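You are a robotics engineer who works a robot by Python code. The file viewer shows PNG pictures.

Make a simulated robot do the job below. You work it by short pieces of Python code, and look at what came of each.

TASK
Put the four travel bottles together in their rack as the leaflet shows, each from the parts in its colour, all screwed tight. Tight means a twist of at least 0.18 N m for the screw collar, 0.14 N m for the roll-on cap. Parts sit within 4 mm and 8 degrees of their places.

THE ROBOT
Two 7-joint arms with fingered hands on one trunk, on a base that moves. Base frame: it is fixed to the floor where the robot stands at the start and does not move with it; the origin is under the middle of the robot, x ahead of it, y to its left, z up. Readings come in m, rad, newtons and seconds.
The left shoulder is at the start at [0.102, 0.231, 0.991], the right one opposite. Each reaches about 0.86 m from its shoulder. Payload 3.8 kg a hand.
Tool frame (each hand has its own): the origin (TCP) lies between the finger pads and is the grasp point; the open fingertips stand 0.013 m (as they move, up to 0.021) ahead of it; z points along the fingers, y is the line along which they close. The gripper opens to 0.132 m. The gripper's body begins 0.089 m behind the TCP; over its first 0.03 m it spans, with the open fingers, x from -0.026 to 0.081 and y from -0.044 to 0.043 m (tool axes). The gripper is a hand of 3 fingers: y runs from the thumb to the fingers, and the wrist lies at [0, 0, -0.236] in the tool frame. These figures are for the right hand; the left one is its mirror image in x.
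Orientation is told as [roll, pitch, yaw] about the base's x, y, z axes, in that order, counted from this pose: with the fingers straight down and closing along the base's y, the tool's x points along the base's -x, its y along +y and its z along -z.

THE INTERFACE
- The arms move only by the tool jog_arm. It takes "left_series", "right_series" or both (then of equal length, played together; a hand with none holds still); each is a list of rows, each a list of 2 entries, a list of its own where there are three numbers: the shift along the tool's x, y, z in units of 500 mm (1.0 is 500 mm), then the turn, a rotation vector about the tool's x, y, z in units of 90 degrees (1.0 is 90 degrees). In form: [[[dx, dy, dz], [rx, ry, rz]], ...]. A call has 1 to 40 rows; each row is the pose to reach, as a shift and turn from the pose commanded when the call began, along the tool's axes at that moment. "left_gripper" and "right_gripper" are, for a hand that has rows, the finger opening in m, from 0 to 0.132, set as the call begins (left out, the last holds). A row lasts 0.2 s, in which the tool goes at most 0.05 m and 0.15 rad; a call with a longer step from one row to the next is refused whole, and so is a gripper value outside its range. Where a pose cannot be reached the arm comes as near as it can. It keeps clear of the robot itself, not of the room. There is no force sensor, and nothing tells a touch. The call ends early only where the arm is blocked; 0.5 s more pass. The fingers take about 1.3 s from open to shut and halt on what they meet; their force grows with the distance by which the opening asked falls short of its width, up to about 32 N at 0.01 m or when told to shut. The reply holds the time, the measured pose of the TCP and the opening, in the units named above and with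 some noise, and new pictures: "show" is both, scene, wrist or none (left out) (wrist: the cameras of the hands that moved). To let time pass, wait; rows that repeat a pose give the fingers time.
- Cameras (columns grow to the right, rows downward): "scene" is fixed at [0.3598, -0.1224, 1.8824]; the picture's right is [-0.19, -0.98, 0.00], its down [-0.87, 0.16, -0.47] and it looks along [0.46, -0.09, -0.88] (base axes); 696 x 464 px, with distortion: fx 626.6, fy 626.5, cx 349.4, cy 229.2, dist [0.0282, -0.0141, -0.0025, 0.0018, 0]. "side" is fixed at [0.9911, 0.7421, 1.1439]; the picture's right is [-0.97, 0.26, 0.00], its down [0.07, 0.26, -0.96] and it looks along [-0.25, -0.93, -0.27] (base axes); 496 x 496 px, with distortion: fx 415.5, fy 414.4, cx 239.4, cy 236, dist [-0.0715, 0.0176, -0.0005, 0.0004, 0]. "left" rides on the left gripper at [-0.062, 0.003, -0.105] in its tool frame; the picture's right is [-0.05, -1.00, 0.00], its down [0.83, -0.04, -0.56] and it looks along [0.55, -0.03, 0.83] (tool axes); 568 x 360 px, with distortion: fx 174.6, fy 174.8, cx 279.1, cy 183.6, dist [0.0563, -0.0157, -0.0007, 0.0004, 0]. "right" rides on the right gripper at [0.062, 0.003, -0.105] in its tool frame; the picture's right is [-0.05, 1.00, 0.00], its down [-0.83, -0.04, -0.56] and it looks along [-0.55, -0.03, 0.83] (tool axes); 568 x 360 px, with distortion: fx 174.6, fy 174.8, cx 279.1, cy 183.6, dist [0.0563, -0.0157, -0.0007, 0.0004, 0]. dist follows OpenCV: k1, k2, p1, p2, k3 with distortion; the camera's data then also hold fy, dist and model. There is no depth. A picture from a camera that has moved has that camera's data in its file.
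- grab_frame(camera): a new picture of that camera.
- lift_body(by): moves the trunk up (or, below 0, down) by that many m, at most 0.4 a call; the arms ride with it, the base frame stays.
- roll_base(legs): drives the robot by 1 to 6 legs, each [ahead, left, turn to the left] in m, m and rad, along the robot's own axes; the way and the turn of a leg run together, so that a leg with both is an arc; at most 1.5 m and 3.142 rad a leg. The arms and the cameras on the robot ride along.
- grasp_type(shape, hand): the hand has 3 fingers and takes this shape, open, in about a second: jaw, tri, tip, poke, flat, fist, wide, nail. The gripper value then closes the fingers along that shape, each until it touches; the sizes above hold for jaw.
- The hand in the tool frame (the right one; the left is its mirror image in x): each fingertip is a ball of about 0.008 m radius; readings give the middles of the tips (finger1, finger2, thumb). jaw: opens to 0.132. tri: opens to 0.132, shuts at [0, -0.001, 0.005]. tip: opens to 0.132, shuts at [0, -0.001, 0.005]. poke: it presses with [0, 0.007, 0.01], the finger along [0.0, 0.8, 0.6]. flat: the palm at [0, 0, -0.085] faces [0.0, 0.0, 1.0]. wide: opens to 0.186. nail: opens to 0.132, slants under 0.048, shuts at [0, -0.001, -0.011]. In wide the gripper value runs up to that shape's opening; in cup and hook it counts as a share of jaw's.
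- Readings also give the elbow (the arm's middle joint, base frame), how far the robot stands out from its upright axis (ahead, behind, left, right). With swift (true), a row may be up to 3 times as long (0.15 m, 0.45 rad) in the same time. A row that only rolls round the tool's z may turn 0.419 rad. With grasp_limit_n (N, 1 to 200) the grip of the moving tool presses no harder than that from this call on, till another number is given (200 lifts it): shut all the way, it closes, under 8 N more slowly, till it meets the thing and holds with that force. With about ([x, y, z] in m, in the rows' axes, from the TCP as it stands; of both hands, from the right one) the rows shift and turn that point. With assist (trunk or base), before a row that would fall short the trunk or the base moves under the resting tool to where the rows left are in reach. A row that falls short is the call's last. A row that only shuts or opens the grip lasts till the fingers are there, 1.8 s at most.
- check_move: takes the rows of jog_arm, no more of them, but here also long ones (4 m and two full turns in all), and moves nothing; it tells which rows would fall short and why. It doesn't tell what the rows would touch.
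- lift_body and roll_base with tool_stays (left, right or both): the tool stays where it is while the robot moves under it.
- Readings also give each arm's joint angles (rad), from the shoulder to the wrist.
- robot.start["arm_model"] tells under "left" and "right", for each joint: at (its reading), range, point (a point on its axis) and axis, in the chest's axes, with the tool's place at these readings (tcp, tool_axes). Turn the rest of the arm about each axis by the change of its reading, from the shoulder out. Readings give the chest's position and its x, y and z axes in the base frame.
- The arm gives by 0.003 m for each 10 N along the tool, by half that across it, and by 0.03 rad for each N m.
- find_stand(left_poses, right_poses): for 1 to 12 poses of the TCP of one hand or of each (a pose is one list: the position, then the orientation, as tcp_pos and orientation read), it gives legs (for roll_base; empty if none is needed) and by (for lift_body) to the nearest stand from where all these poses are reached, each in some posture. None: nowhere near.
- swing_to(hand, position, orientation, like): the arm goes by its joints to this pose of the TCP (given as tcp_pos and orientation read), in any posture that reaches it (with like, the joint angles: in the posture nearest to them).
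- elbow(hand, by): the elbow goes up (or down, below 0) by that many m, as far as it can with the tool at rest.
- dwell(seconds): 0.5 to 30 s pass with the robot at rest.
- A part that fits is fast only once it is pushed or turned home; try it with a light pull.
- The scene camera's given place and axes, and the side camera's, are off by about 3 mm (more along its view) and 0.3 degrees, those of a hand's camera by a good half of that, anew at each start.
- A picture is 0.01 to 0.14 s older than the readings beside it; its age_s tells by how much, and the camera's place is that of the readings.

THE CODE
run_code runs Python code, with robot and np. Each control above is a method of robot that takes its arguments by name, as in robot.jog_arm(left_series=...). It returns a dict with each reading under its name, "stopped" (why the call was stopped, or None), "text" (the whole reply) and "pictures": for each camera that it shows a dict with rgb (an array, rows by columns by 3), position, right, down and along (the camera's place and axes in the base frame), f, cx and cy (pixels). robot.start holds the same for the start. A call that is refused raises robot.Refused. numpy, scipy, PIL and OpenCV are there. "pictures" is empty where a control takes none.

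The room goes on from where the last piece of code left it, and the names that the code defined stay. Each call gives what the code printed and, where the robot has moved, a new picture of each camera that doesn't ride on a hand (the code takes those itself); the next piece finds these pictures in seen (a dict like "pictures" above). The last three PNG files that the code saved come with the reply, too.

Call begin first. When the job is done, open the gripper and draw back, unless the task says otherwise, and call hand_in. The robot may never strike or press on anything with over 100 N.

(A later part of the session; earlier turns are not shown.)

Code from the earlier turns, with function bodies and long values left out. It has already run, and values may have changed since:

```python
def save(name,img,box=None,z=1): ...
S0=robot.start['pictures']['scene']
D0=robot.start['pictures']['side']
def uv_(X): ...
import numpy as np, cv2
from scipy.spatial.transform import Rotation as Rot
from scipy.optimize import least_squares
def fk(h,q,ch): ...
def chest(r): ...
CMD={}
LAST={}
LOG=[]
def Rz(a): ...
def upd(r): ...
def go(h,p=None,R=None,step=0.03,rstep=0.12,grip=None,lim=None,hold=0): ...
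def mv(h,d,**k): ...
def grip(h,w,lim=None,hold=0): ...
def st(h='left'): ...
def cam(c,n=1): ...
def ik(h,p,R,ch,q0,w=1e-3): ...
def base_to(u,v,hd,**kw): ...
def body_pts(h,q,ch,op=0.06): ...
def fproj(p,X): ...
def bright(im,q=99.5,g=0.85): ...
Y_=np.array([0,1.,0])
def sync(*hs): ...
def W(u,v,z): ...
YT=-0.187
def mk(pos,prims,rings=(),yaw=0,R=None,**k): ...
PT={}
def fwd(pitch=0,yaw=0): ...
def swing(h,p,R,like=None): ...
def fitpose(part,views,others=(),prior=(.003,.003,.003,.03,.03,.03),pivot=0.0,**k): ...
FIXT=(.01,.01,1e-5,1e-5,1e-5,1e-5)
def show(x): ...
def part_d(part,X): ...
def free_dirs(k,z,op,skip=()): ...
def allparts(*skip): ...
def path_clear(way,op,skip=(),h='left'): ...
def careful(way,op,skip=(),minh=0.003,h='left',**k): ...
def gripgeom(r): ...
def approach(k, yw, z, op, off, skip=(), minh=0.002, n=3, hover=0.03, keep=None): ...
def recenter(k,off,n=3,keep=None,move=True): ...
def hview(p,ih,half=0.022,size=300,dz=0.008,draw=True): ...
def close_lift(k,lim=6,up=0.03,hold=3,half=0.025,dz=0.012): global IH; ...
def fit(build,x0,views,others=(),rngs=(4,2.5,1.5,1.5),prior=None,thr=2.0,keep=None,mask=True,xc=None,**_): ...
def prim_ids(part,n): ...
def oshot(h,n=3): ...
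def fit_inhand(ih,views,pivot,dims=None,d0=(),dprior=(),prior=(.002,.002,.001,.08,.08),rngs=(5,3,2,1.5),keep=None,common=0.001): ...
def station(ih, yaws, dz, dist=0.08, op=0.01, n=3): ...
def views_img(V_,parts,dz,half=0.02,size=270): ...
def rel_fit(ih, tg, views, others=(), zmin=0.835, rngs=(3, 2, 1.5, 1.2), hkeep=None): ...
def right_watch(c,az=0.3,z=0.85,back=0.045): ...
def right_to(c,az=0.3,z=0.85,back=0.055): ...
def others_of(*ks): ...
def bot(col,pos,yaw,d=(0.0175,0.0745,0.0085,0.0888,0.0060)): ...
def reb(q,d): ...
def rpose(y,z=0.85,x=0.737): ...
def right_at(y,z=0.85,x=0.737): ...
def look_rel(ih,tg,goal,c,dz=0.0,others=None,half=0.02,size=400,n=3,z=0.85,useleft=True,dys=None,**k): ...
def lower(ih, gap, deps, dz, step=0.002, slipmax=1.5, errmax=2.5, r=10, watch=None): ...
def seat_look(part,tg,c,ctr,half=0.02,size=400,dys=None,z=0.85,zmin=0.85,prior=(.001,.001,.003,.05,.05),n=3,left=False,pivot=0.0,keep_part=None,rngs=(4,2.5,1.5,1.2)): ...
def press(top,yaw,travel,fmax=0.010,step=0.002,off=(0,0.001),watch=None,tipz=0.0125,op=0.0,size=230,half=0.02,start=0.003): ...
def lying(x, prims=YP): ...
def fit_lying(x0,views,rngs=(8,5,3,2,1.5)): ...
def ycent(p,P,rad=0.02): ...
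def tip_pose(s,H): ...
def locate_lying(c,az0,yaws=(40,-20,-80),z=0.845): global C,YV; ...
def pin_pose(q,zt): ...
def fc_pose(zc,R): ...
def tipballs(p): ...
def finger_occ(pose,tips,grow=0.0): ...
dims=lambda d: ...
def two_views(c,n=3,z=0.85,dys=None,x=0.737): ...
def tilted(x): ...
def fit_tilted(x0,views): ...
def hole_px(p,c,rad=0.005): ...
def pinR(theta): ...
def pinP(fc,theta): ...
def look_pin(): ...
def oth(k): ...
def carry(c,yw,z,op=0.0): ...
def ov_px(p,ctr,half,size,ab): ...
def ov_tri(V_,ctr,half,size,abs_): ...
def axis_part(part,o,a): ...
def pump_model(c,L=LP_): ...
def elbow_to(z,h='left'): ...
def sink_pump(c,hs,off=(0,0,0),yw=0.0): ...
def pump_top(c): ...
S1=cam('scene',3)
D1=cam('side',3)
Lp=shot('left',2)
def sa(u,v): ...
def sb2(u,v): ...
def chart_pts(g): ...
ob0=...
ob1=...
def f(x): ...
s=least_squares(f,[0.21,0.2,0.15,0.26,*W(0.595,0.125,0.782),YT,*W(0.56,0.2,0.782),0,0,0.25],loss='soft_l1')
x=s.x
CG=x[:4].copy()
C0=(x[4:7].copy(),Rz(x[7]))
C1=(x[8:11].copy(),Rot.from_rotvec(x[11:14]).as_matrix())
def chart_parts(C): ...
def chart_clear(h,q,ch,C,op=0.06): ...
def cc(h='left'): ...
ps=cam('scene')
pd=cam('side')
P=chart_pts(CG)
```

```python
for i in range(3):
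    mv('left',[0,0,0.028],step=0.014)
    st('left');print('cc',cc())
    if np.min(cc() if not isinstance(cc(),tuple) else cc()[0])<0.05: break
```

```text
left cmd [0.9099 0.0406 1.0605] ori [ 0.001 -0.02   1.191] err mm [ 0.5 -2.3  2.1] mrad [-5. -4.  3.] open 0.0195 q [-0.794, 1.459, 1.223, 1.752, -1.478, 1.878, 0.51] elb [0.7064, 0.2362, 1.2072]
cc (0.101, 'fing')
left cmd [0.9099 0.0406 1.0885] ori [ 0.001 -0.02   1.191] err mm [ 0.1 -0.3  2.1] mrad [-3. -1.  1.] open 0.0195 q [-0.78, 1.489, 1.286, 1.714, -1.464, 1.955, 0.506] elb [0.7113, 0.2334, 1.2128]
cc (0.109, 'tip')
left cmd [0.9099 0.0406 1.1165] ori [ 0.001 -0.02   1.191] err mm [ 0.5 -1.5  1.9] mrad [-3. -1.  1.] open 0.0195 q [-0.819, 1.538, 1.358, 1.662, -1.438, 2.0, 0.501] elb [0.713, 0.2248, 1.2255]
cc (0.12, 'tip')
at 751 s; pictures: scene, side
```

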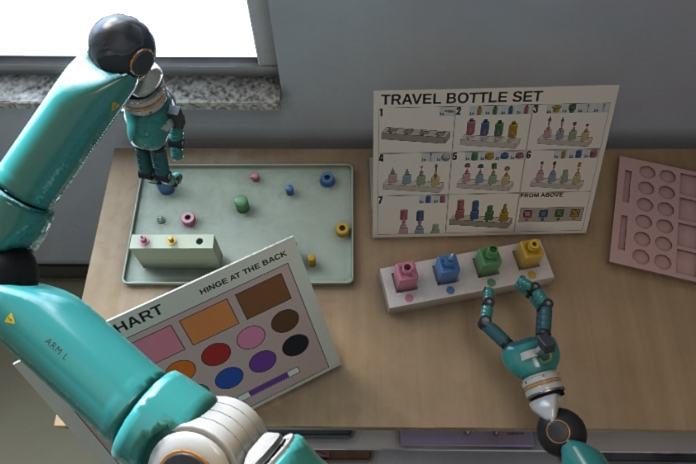

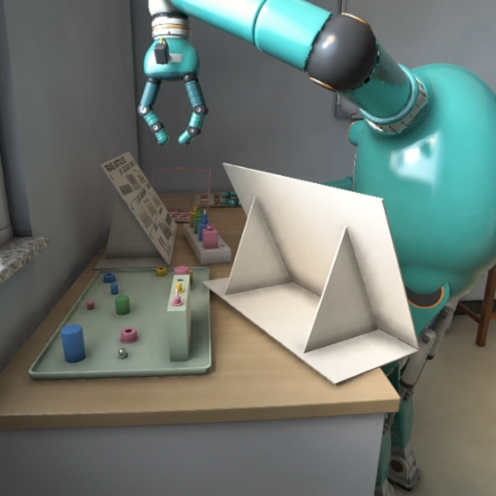

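```python
base_to(0.09,-0.077,-0.969)
print(LAST['r']['stopped'],LAST['r']['robot x, y, heading'],cc())
base_to(-0.12,-0.077,-0.969)
print(LAST['r']['stopped'],LAST['r']['robot x, y, heading'],cc())
sync();st('left');st('right')
print(chest(LAST['r']))
```

```text
base uv [ 0.0836 -0.0769] -0.969
None [0.0679, -0.0911, -0.969] (0.043, 'tip')
base uv [-0.1136 -0.0813] -0.97
None [-0.1267, -0.0588, -0.97] (0.172, 'tip')
left cmd [0.4983 0.1162 1.1177] ori [-0.001 -0.018  1.194] err mm [0. 0. 0.] mrad [0. 0. 0.] open 0.0195 q [-0.819, 1.536, 1.36, 1.662, -1.438, 2.0, 0.501] elb [0.3006, 0.3021, 1.2293]
right cmd [ 0.2881 -0.3721  0.9062] ori [ 2.571  1.566 -0.518] err mm [0. 0. 0.] mrad [0. 0. 0.] open 0.0412 q [0.843, 0.386, -1.1, 1.531, 1.902, 0.175, 0.445] elb [-0.2411, -0.4257, 0.9506]
(array([-0.1345, -0.0465,  1.1788]), array([[ 0.5595,  0.8242,  0.0877],
       [-0.8144,  0.5664, -0.1264],
       [-0.1539, -0.0007,  0.9881]]))
at 755 s; pictures: scene, side
```

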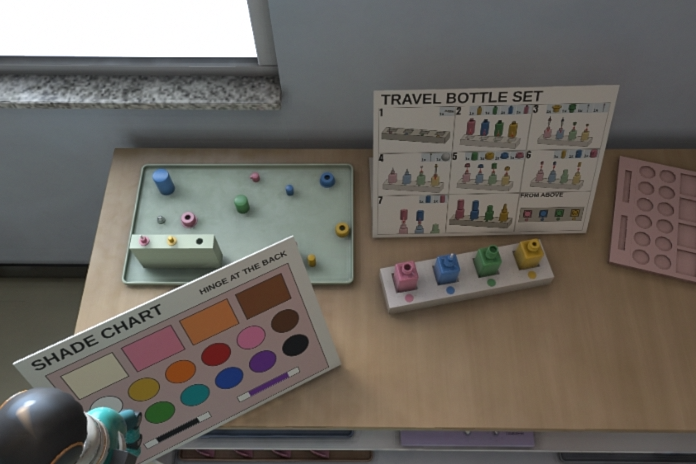

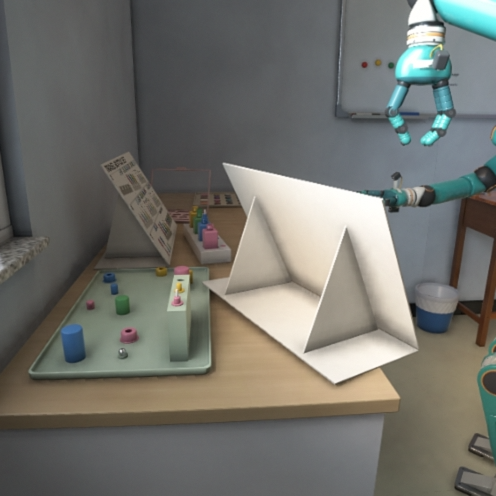

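```python
print(len(LOG),type(LOG[-1]), LOG[-1].keys() if isinstance(LOG[-1],dict) else LOG[-1])
last=None
for i,r in enumerate(LOG):
    if not isinstance(r,dict) or 'chest position' not in r: continue
    b=np.array(r['robot x, y, heading']);c=np.array(r['chest position']);A=np.array(r['chest axes'])
    rel=Rz(-b[2])@(c-np.r_[b[:2],0]);
    key=np.r_[np.round(rel,2),np.round(b,1)]
    if last is None or np.abs(key-last).max()>0.015:
        print(i,r['time'],np.round(b,3),np.round(rel,3),'pitch',np.round(-A[0][2],3), 'yawrel',np.round(np.arctan2(A[0][1],A[0][0])-b[2],3));last=key
out=fk('left',np.array(LAST['r']['left_joint angles']),chest(LAST['r']));print(out)
print(ik('left',CMD['left'][0],CMD['left'][1],chest(LAST['r']),np.array([2.1,1.4,-1.7,1.75,-1.25,1.5,0.2])))
```

```text
530 <class 'tuple'> ('left', (array([0.9099, 0.0406, 1.1165]), array([[-0.3707, -0.9287,  0.0065],
       [-0.9286,  0.3707,  0.0189],
       [-0.02  ,  0.001 , -0.9998]])), (array([0.9104, 0.0391, 1.1184]), array([[-0.3697, -0.9291,  0.0076],
       [-0.929 ,  0.3698,  0.0164],
       [-0.018 , -0.001 , -0.9998]])), [-0.819, 1.538, 1.358, 1.662, -1.438, 2.0, 0.501], 0.0195)
(array([0.498 , 0.1173, 1.118 ]), array([[-0.3667, -0.9303,  0.0079],
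       [-0.9302,  0.3667,  0.0176],
       [-0.0193, -0.0008, -0.9998]]), array([[0.02  , 0.0357, 1.1756],
       [0.0675, 0.0851, 1.1839],
       [0.1323, 0.1562, 1.1937],
       [0.3024, 0.3033, 1.2288],
       [0.379 , 0.256 , 1.2718],
       [0.4962, 0.1131, 1.3544],
       [0.4966, 0.1141, 1.2994]]), array([[-0.8133, -0.5038, -0.2913],
       [ 0.4988, -0.3457, -0.7948],
       [-0.6697, -0.7359, -0.1002],
       [ 0.3727, -0.2163, -0.9024],
       [-0.5786,  0.706 , -0.4083],
       [ 0.7684,  0.6398,  0.0173],
       [-0.0079, -0.0176,  0.9998]]))
(array([ 1.9684,  2.3067, -1.5819,  1.7381, -1.357 ,  1.8643,  0.4339]), np.float64(4.061127231305714e-06))
at 755 s; pictures: none, as the robot has not moved
```

```python
from scipy.spatial.transform import Rotation as Rot
RNG=np.array(robot.start['arm_model']['left']['range'])
r=LAST['r'];b=np.array(r['robot x, y, heading']);cp,cA=chest(r)
CREL=(Rz(-b[2])@(cp-np.r_[b[:2],0]),Rz(-b[2])@cA);print(CREL)
def ch_at(u,v,hd,crel=None):
    crel=crel or CREL
    return (W(u,v,0)+Rz(hd)@crel[0],Rz(hd)@crel[1])
# test
print(ch_at(*uv_(np.r_[b[:2],0])[:2],b[2])[0],cp)
def pinch_pose(C,tilt,side,dep=0.018,yo=0.0):
    s=np.array([CG[2],0,CG[3]]);s=s/np.linalg.norm(s)   # up the sheet
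    n=np.array([-s[2],0,s[0]])                          # front normal
    p=np.array([CG[2],yo,CG[3]])-dep*s
    z=-s*np.cos(tilt)+np.array([0,1,0])*np.sin(tilt)
    y=side*n
    return C[0]+C[1]@p, C[1]@np.c_[np.cross(y,z),y,z]
res=[]
for side in(1,-1):
  for tilt in(-0.5,-0.25,0,0.25,0.5):
    for u in(0.15,0.22):
      for v in(-0.15,-0.05,0.05,0.15):
        for hd in(-0.187,-0.45,-0.7):
            ch=ch_at(u,v,hd);ms=[];ok=True
            best=None
            for q7 in(-2,0,2):
                q=np.array([2.1,1.4,-1.7,1.6,-1.25,1.5,q7]);qs=[]
                for C in(C1,C0):
                    p,R=pinch_pose(C,tilt,side);q,e=ik('left',p,R,ch,q);qs.append(q)
                    if e>1e-3: qs=None;break
                if qs is None: continue
                qs=np.array(qs);m=np.minimum(qs-RNG[:,0],RNG[:,1]-qs).min();sg=(1.92-qs[:,1]).min()
                sc=min(m,sg)
                if best is None or sc>best[0]: best=(sc,qs)
            if best: res.append((best[0],side,tilt,u,v,hd,best[1]))
res.sort(key=lambda a:-a[0])
for a in res[:12]:
    ch=ch_at(*a[3:6]);print(np.round(a[:6],2),np.round(a[6][0],2),np.round(a[6][1],2),np.round(uv_(fk('left',a[6][0],ch)[2][3]),2))
```

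```text
(array([-0.0146,  0.0005,  1.1788]), array([[ 0.9881, -0.0013,  0.1538],
       [ 0.0011,  1.0001,  0.0009],
       [-0.1539, -0.0007,  0.9881]]))
[-0.1345 -0.0465  1.1788] [-0.1345 -0.0465  1.1788]
[ 0.47  1.   -0.5   0.22  0.15 -0.45] [ 1.93  1.45 -1.87  1.85 -0.61  0.87  1.19] [ 1.82  0.93 -1.73  1.18 -0.49  1.36  0.78] [0.54 0.57 1.3 ]
[ 0.47 -1.   -0.5   0.22  0.15 -0.45] [ 1.51  1.45 -1.31  1.85 -0.85  1.01 -1.76] [ 1.6   0.92 -1.31  1.18 -0.79  1.48 -2.2 ] [0.54 0.59 1.25]
[ 0.43  1.   -0.25  0.22  0.15 -0.45] [ 1.98  1.29 -1.87  1.67 -0.65  1.14  1.25] [ 1.88  0.76 -1.76  0.99 -0.59  1.58  0.81] [0.57 0.53 1.31]
[ 0.42  1.   -0.25  0.22  0.05 -0.45] [ 1.95  1.5  -1.89  1.68 -0.67  1.27  1.09] [ 1.87  1.01 -1.8   1.18 -0.63  1.59  0.72] [0.52 0.49 1.3 ]
[ 0.38 -1.   -0.25  0.22  0.15 -0.45] [ 1.82  1.31 -1.65  1.68 -0.76  1.2  -1.81] [ 1.8   0.77 -1.59  0.99 -0.72  1.63 -2.27] [0.57 0.54 1.29]
[ 0.38 -1.   -0.25  0.22  0.05 -0.45] [ 1.82  1.52 -1.72  1.68 -0.73  1.31 -2.01] [ 1.8   1.02 -1.67  1.18 -0.71  1.63 -2.37] [0.53 0.49 1.29]
[ 0.38  1.   -0.5   0.22  0.15 -0.19] [ 1.89  1.05 -1.73  1.56 -0.57  0.98  1.11] [ 1.84  0.4  -1.65  0.6  -0.51  1.63  0.65] [0.51 0.55 1.29]
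[ 0.37  1.    0.    0.22  0.15 -0.7 ] [ 2.03  1.52 -1.96  1.76 -0.74  1.35  1.37] [ 1.91  1.03 -1.85  1.24 -0.7   1.63  0.94] [0.62 0.5  1.31]
[ 0.37  1.   -0.5   0.22  0.05 -0.19] [ 1.84  1.23 -1.75  1.54 -0.54  1.12  0.94] [ 1.81  0.66 -1.69  0.81 -0.52  1.63  0.57] [0.47 0.5  1.28]
[ 0.36  1.   -0.25  0.15  0.15 -0.7 ] [ 1.93  1.56 -1.91  1.6  -0.67  1.22  1.19] [ 1.81  1.01 -1.8   0.92 -0.6   1.64  0.74] [0.55 0.51 1.3 ]
[ 0.34 -1.   -0.5   0.22  0.15 -0.19] [ 1.72  1.05 -1.49  1.56 -0.75  1.06 -1.9 ] [ 1.78  0.4  -1.45  0.6  -0.7   1.67 -2.44] [0.51 0.56 1.25]
[ 0.34 -1.   -0.25  0.15  0.15 -0.7 ] [ 1.81  1.57 -1.75  1.6  -0.72  1.25 -1.91] [ 1.76  1.02 -1.68  0.92 -0.68  1.67 -2.37] [0.55 0.52 1.29]
at 755 s; pictures: none, as the robot has not moved
```

```python
def bpose():
    b=np.array(LAST['r']['robot x, y, heading']);return np.r_[b[:2],0],b[2]
def rel2w(p,R=None):
    o,hd=bpose();return (o+Rz(hd)@np.array(p)), (None if R is None else Rz(hd)@R)
p,R=rel2w([0.44,-0.32,0.92],fwd(0,0.25))
go('right',p,R,step=0.04,rstep=0.1);st('right')
# hover pose relative to future stand
ST=(0.22,0.15,-0.45)
pp,Rp=pinch_pose(C1,-0.25,1);ph=pp-0.11*Rp[:,2]
prel=Rz(-ST[2])@(ph-W(ST[0],ST[1],0));Rrel=Rz(-ST[2])@Rp
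p,R=rel2w(prel,Rrel);print(ph,p,uv_(p))
q,e=ik('left',p,R,chest(LAST['r']),np.array([1.98,1.29,-1.87,1.67,-0.65,1.14,1.25]));print(q,e)
HOV=(p,R,q)
```

```text
right cmd [-0.1419 -0.6026  0.92  ] ori [-2.422  1.571  0.   ] err mm [-0.8 -2.5  1. ] mrad [ 5.  1. -2.] open 0.0412 q [0.141, 1.381, -0.824, 2.128, 1.833, 0.812, 0.796] elb [-0.5653, -0.4028, 1.0945]
[0.7643 0.1211 1.1304] [ 0.3287 -0.3007  1.1304] [ 0.3788 -0.2344  1.1304]
[ 2.0873  1.3526 -1.8302  1.4758 -0.5926  1.4427  1.1987] 3.261465398171816e-06
at 759 s; pictures: scene, side
```

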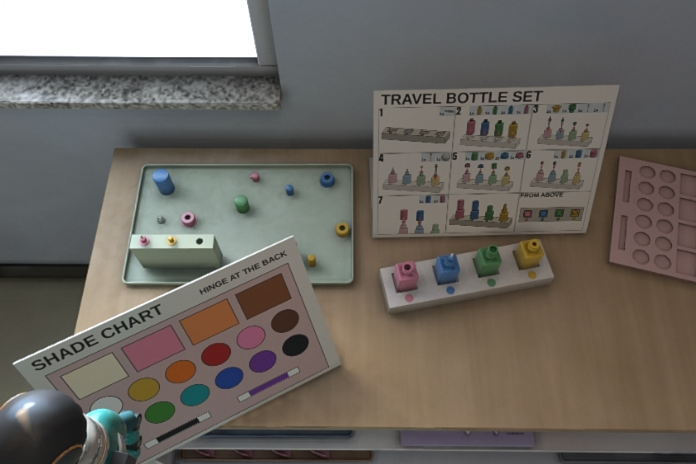

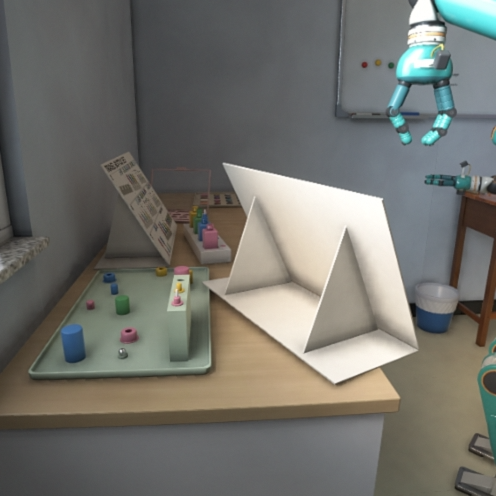

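```python
r=LAST['r'];ch=chest(r);q0=np.array(r['left_joint angles']);q1=HOV[2]
for t in np.linspace(0,1,11):
    q=q0+t*(q1-q0);o=fk('left',q,ch);print(round(t,1),np.round(uv_(o[0]),3),'elb',np.round(uv_(o[2][3]),2),chart_clear('left',q,ch,C1))
```

```text
0.0 [0.467 0.207 1.119] elb [0.24 0.35 1.23] (0.174, 'tip')
0.1 [0.468 0.16  1.077] elb [0.26 0.34 1.2 ] (0.172, 'tip')
0.2 [0.465 0.101 1.047] elb [0.28 0.32 1.17] (0.179, 'fing')
0.3 [0.457 0.037 1.029] elb [0.31 0.29 1.16] (0.196, 'cam')
0.4 [ 0.443 -0.028  1.024] elb [0.33 0.26 1.15] (0.217, 'cam')
0.5 [ 0.425 -0.088  1.029] elb [0.36 0.22 1.16] (0.248, 'fore')
0.6 [ 0.406 -0.139  1.04 ] elb [0.37 0.18 1.18] (0.278, 'fore')
0.7 [ 0.388 -0.179  1.057] elb [0.39 0.15 1.21] (0.299, 'upper')
0.8 [ 0.376 -0.208  1.077] elb [0.39 0.12 1.24] (0.327, 'upper')
0.9 [ 0.372 -0.226  1.101] elb [0.38 0.1  1.29] (0.363, 'upper')
1.0 [ 0.379 -0.234  1.13 ] elb [0.36 0.1  1.33] (0.405, 'upper')
at 759 s; pictures: none, as the robot has not moved
```

```python
try:
    r=swing('left',HOV[0],HOV[1],like=HOV[2]);print(r['stopped'],r['chest position'])
except robot.Refused as e: print('refused',e)
```

```text
left cmd [ 0.3287 -0.3007  1.1304] ori [0.487 0.246 1.455] err mm [ 0.2  0.5 -0.3] mrad [ 1.  1. -2.] open 0.0195 q [2.04, 1.354, -1.761, 1.475, -0.62, 1.459, 1.22] elb [0.3789, 0.0274, 1.3251]
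None [-0.136, -0.0462, 1.1793]
at 765 s; pictures: scene, side
```

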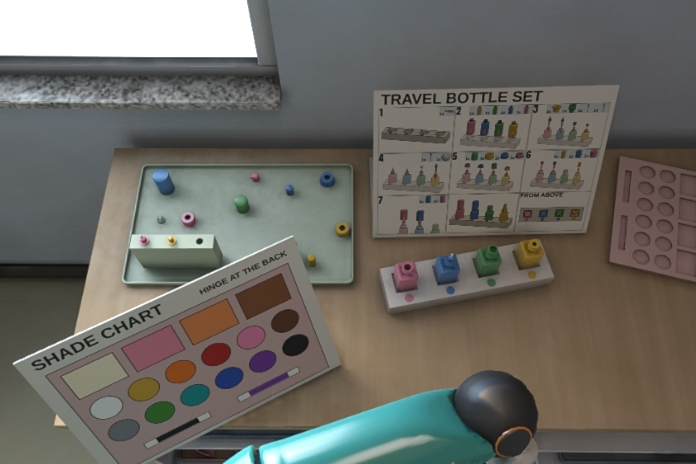

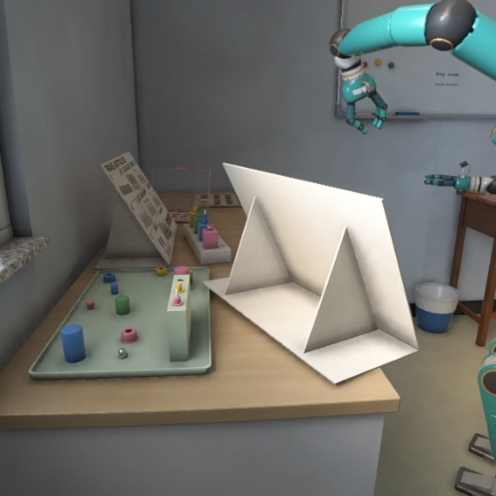

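```python
base_to(-0.11,0.15,-0.45);print(LAST['r']['stopped'],cc(),LAST['r']['stands out'])
base_to(0.10,0.15,-0.45);print(LAST['r']['stopped'],cc())
sync();st('left');st('right');print(uv_(CMD['left'][0]),uv_(CMD['right'][0]))
```

```text
base uv [-0.1084  0.1511] -0.445
None (0.188, 'fing') [0.548, 0.28, 0.542, 0.624]
base uv [0.0949 0.1481] -0.454
None (0.05, 'tip')
left cmd [0.6422 0.1406 1.1313] ori [0.488 0.246 1.969] err mm [0. 0. 0.] mrad [0. 0. 0.] open 0.0195 q [2.04, 1.354, -1.759, 1.475, -0.62, 1.459, 1.22] elb [0.5197, 0.4517, 1.3254]
right cmd [ 0.3837 -0.3553  0.9203] ori [-2.425  1.567  0.514] err mm [0. 0. 0.] mrad [0. 0. 0.] open 0.0412 q [0.154, 1.381, -0.84, 2.122, 1.829, 0.819, 0.801] elb [-0.0762, -0.3906, 1.0942]
[0.6049 0.2575 1.1313] [ 0.443  -0.2778  0.9203]
at 771 s; pictures: scene, side
```

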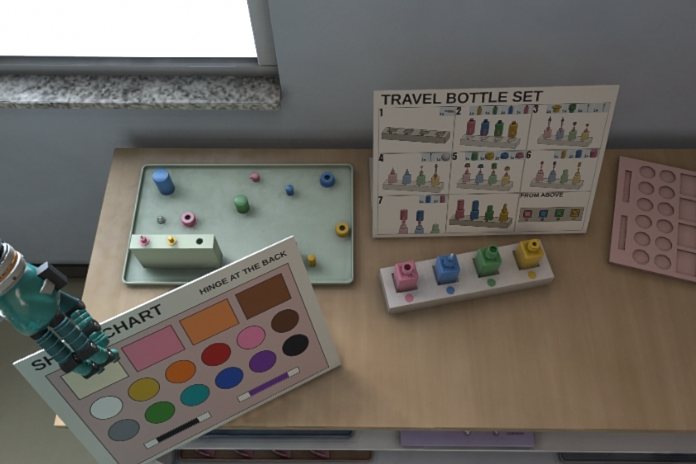

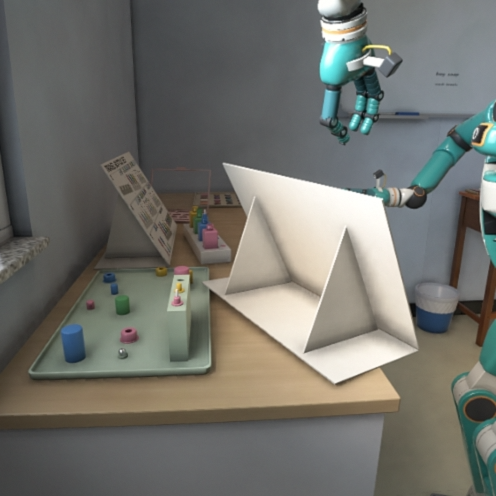

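```python
base_to(0.22,0.15,-0.45);print(LAST['r']['stopped'],cc())
sync()
pp,Rp=pinch_pose(C1,-0.25,1)
go('left',pp-0.06*Rp[:,2],Rp,step=0.015,grip=0.05);st('left');print(cc())
import cv2
def draw_chart(p,C,z=2,col=(255,0,0)):
    im=cv2.resize(bright(p['rgb']),None,fx=z,fy=z,interpolation=cv2.INTER_CUBIC)
    P={k:C[0]+C[1]@np.array(v,float) for k,v in chart_pts(CG).items()}
    for a,b in[('TL','TR'),('TR','FR'),('FR','FL'),('FL','TL'),('FR','BR'),('BR','BL'),('BL','FL')]:
        X=np.array([P[a]+(P[b]-P[a])*t for t in np.linspace(0,1,41)])
        X=X[(X-np.array(p['position']))@np.array(p['along'])>0.03]
        if len(X)==0: continue
        for q in np.atleast_2d(fproj(p,X)):
            if 0<=q[0]<im.shape[1]/z and 0<=q[1]<im.shape[0]/z: cv2.circle(im,(int((q[0]+.5)*z),int((q[1]+.5)*z)),1,col,-1)
    return im
pl=oshot('left');pd=cam('side')
save('a.png',draw_chart(pl,C1));save('b.png',draw_chart(pd,C1))
```

```text
base uv [0.2227 0.1459] -0.445
None (0.074, 'tip')
left cmd [0.747  0.1021 1.0875] ori [0.487 0.246 1.974] err mm [-1.  -1.3  0.5] mrad [-1.  1.  0.] open 0.0495 q [1.984, 1.347, -1.766, 1.599, -0.651, 1.316, 1.257] elb [0.6519, 0.4273, 1.3164]
(0.031, 'tip')
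at 774 s; pictures: scene, side, a.png, b.png
```

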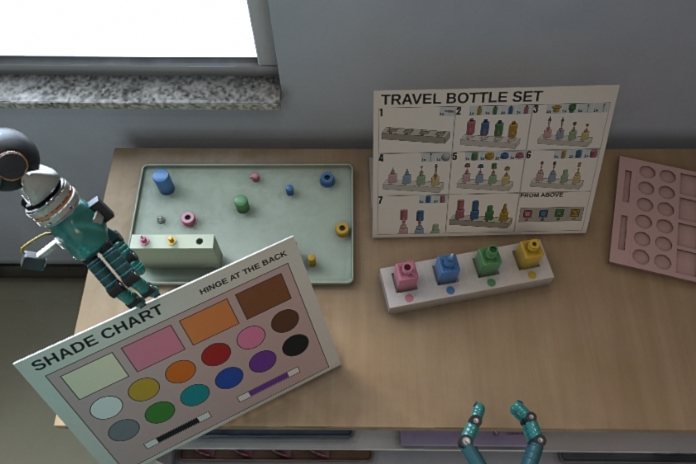

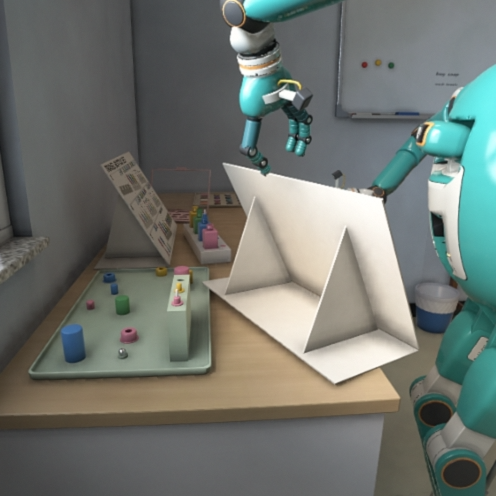

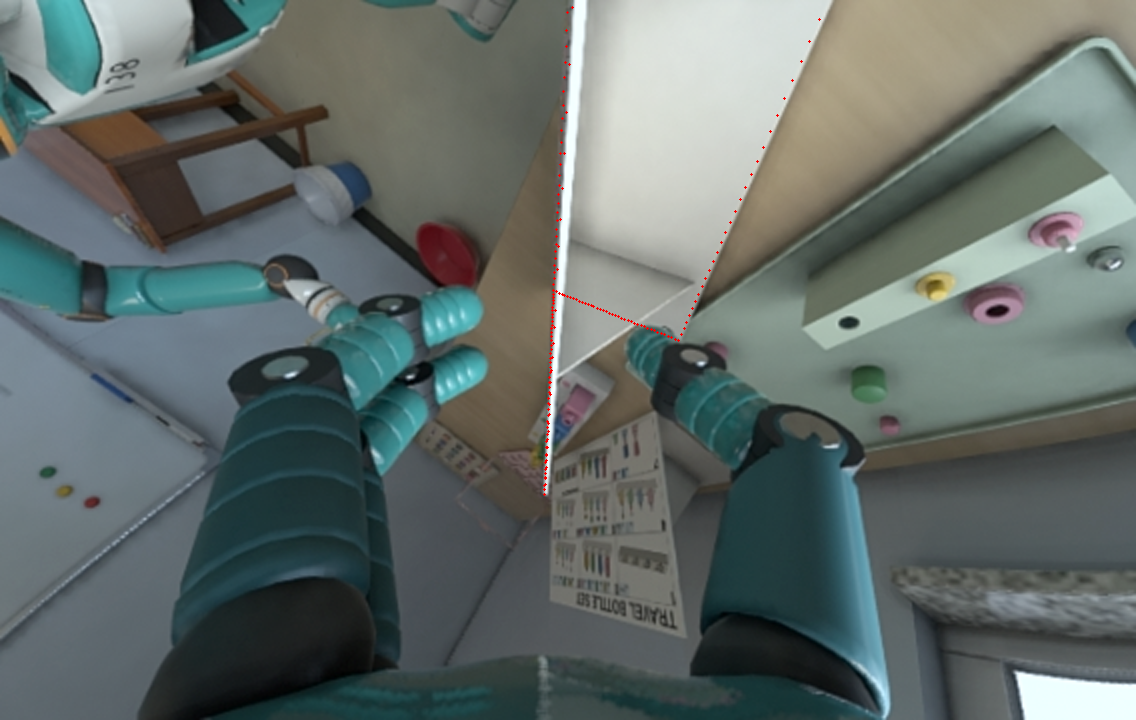

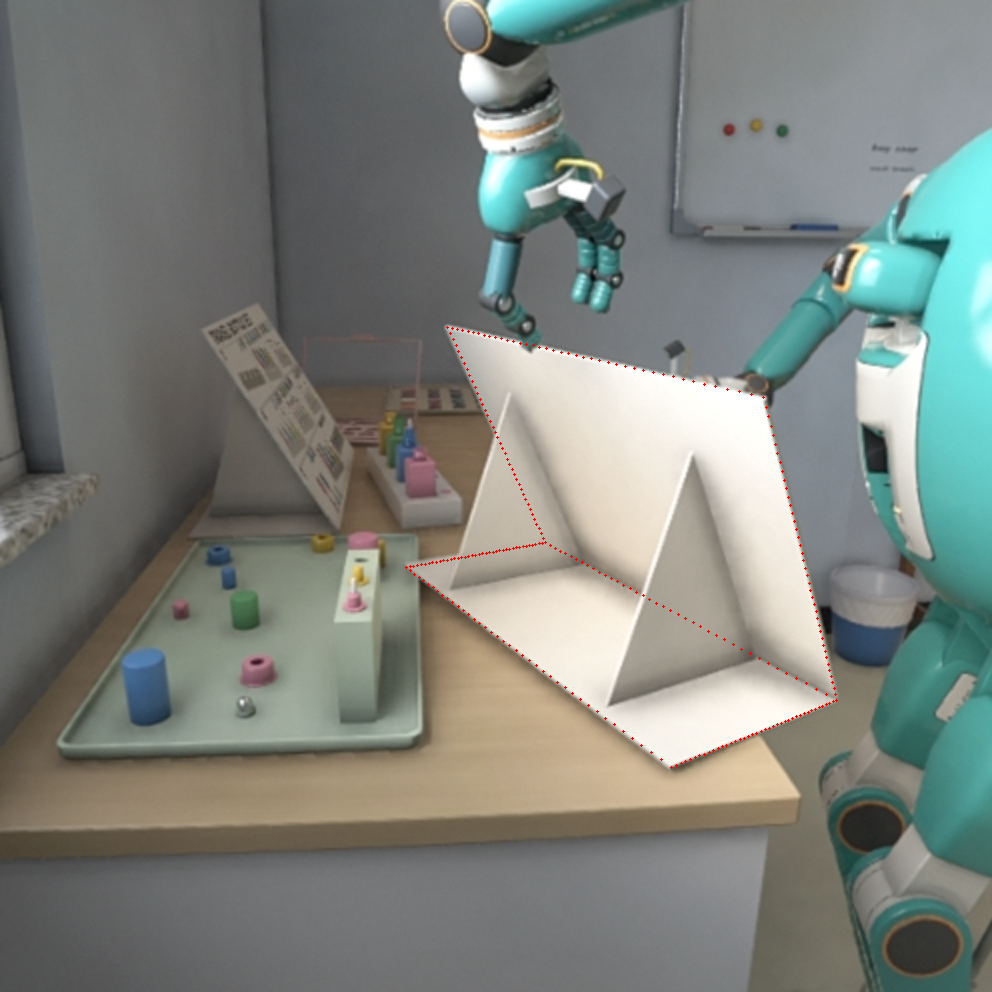

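```python
pp2=pp-0.002*Rp[:,1]
go('left',pp2,Rp,step=0.01);st('left')
grip('left',0.014);grip('left',0.0,lim=6,hold=4);st('left')
grip('left',0.0,lim=25,hold=3);st('left')
pl=oshot('left');pd=cam('side')
save('a.png',draw_chart(pl,C1));save('b.png',draw_chart(pd,C1))
print(LAST['r']['left_fingertips'])
```

```text
left cmd [0.7279 0.0797 1.0352] ori [0.487 0.246 1.974] err mm [-0.7 -1.5 -0.4] mrad [-1.  1. -1.] open 0.0495 q [1.908, 1.304, -1.78, 1.693, -0.696, 1.155, 1.29] elb [0.6633, 0.4215, 1.304]
left cmd [0.7279 0.0797 1.0352] ori [0.487 0.246 1.974] err mm [-0.8 -1.5 -0.2] mrad [-2. -0. -1.] open 0.0005 q [1.908, 1.304, -1.78, 1.693, -0.696, 1.155, 1.288] elb [0.6633, 0.4215, 1.304]
left cmd [0.7279 0.0797 1.0352] ori [0.487 0.246 1.974] err mm [-0.7 -1.4 -0.4] mrad [-2. -0. -1.] open 0.0002 q [1.908, 1.304, -1.78, 1.693, -0.696, 1.155, 1.288] elb [0.6633, 0.4215, 1.304]
[[-0.0122, 0.0068, 0.0049], [0.012, 0.0074, 0.0051], [0.0001, -0.0071, 0.0033]]
at 780 s; pictures: scene, side, a.png, b.png
```

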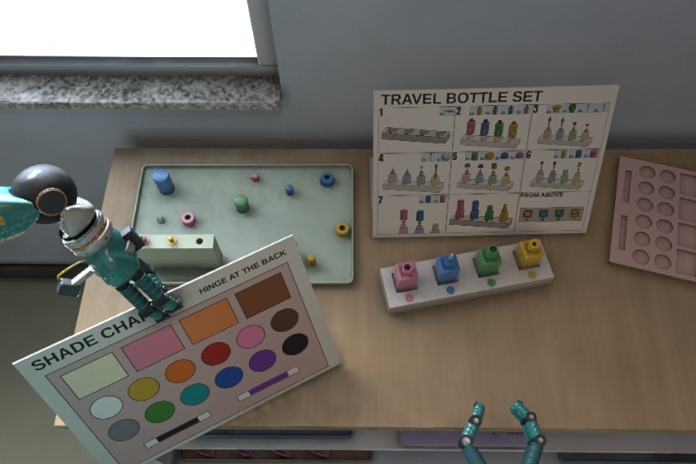

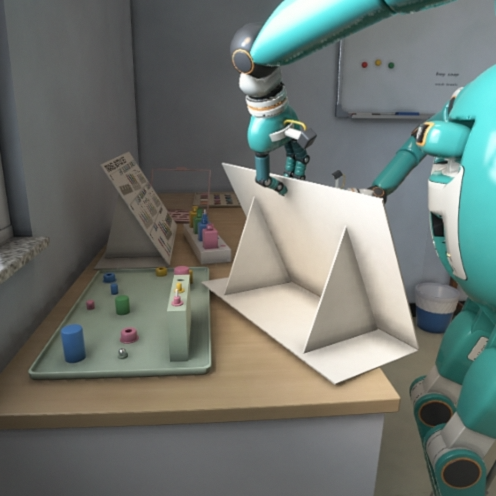

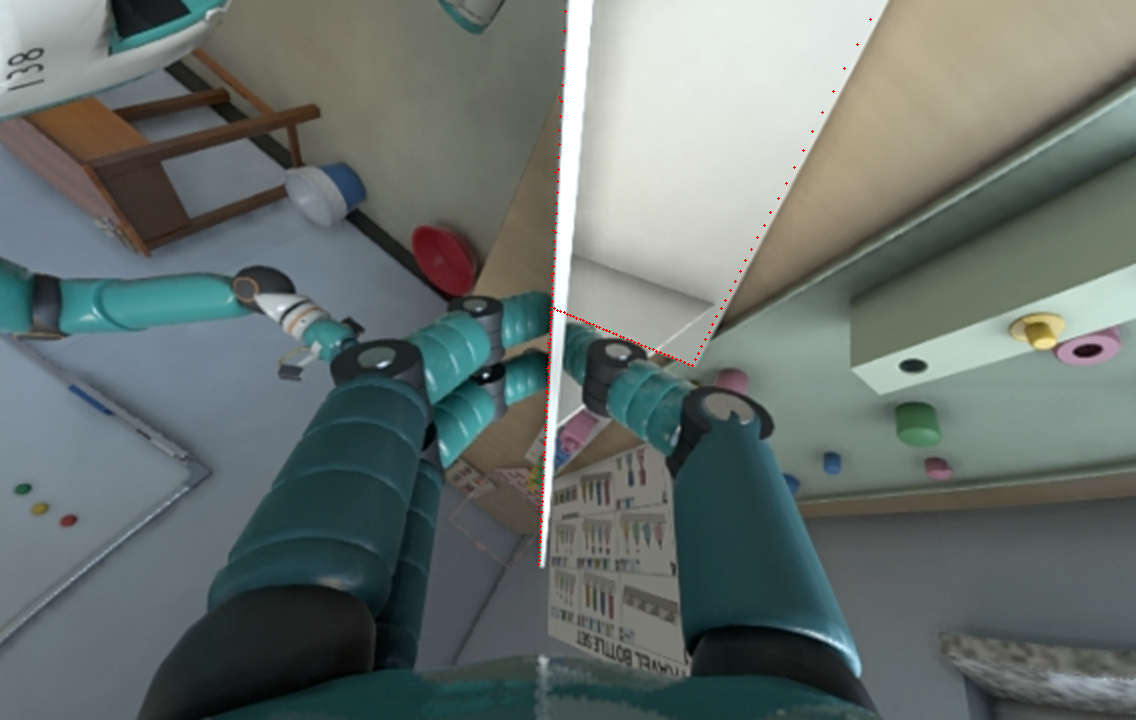

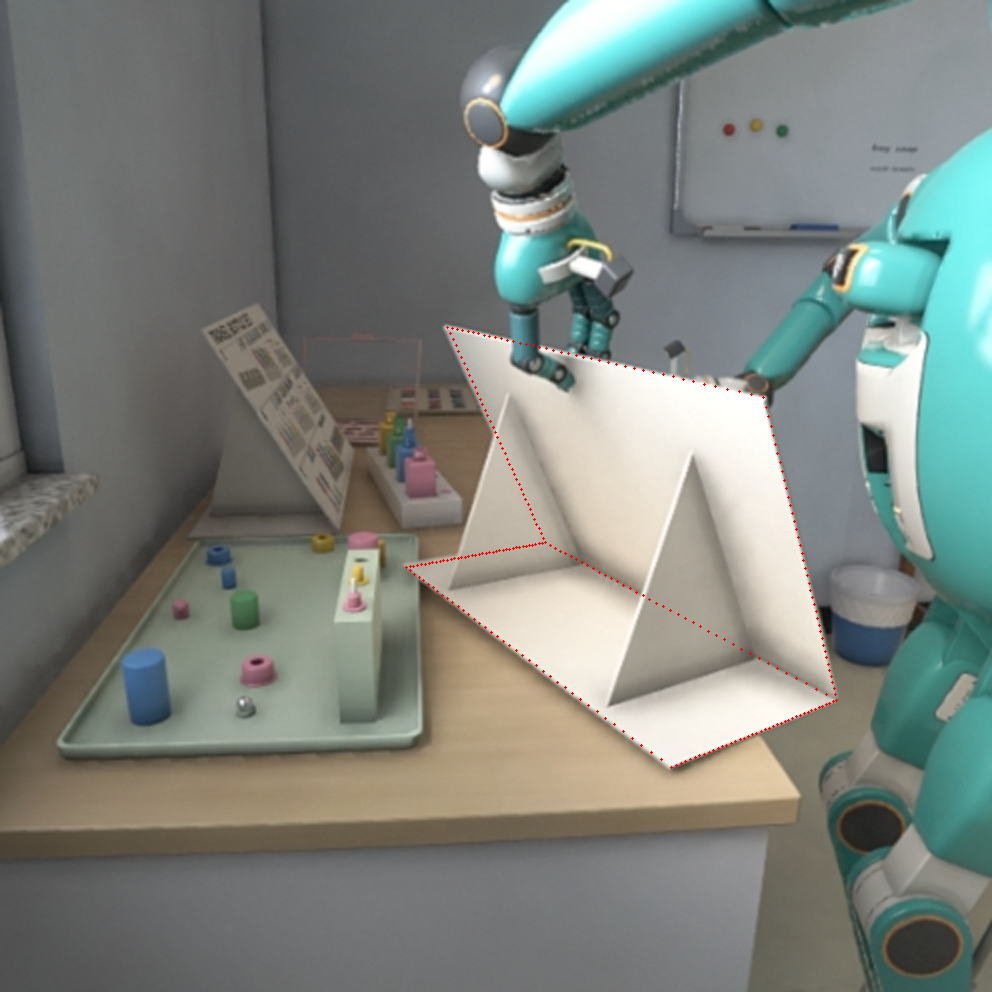

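```python
mv('left',[0,0,0.008],step=0.002,hold=2);st('left')
pl=oshot('left');pd=cam('side')
save('a.png',draw_chart(pl,C1));save('b.png',draw_chart(pd,C1))
```

```text
left cmd [0.7279 0.0797 1.0432] ori [0.487 0.246 1.974] err mm [ 1.1 -1.3  0.2] mrad [-0. -0.  1.] open 0.0002 q [1.92, 1.307, -1.773, 1.686, -0.693, 1.173, 1.293] elb [0.6623, 0.4247, 1.3017]
at 781 s; pictures: scene, side, a.png, b.png
```

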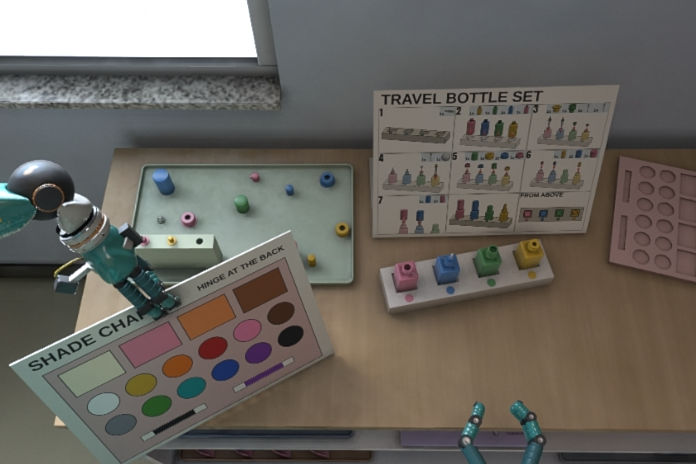

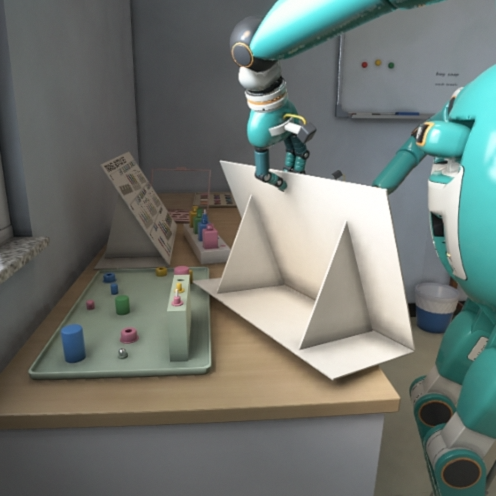

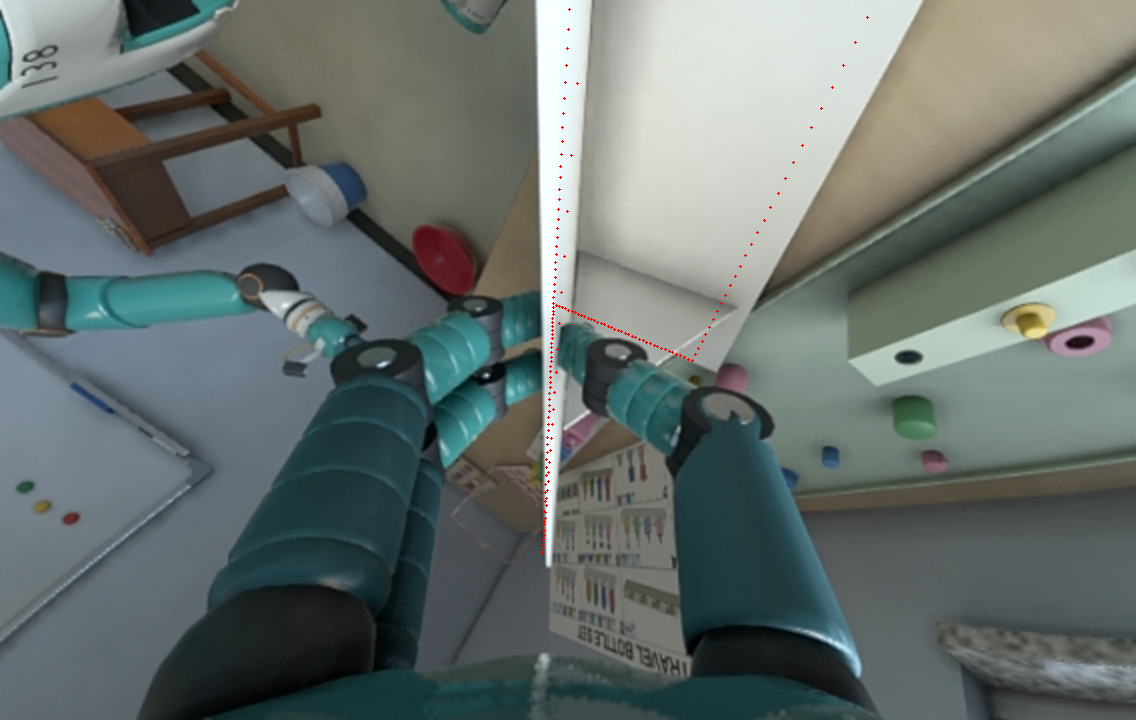

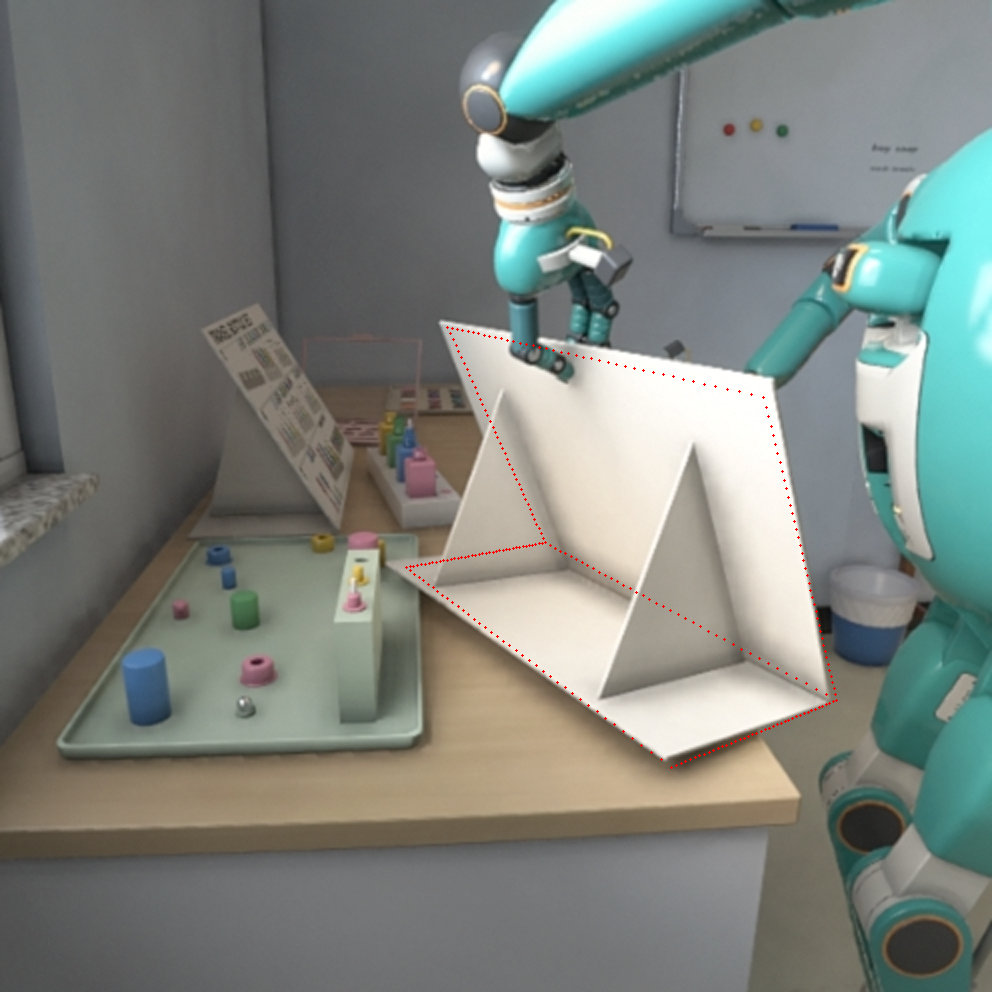

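```python
p0,R0=CMD['left']
go('left',p0+W(0,-0.02,0),Rz(np.radians(-15))@R0,step=0.002,rstep=0.02,hold=2);st('left')
pd=cam('side');save('b.png',draw_chart(pd,C0))
ps=cam('scene');save('a.png',draw_chart(ps,C0))
```

```text
left cmd [0.7242 0.06   1.0432] ori [ 0.     0.    -0.262] err mm [ 0.7 -0.8  0.3] mrad [ 236.  585. 1863.] open 0.0002 q [1.915, 1.168, -1.754, 1.543, -0.658, 1.318, 1.075] elb [0.6806, 0.3762, 1.3034]
at 785 s; pictures: scene, side, b.png, a.png
```

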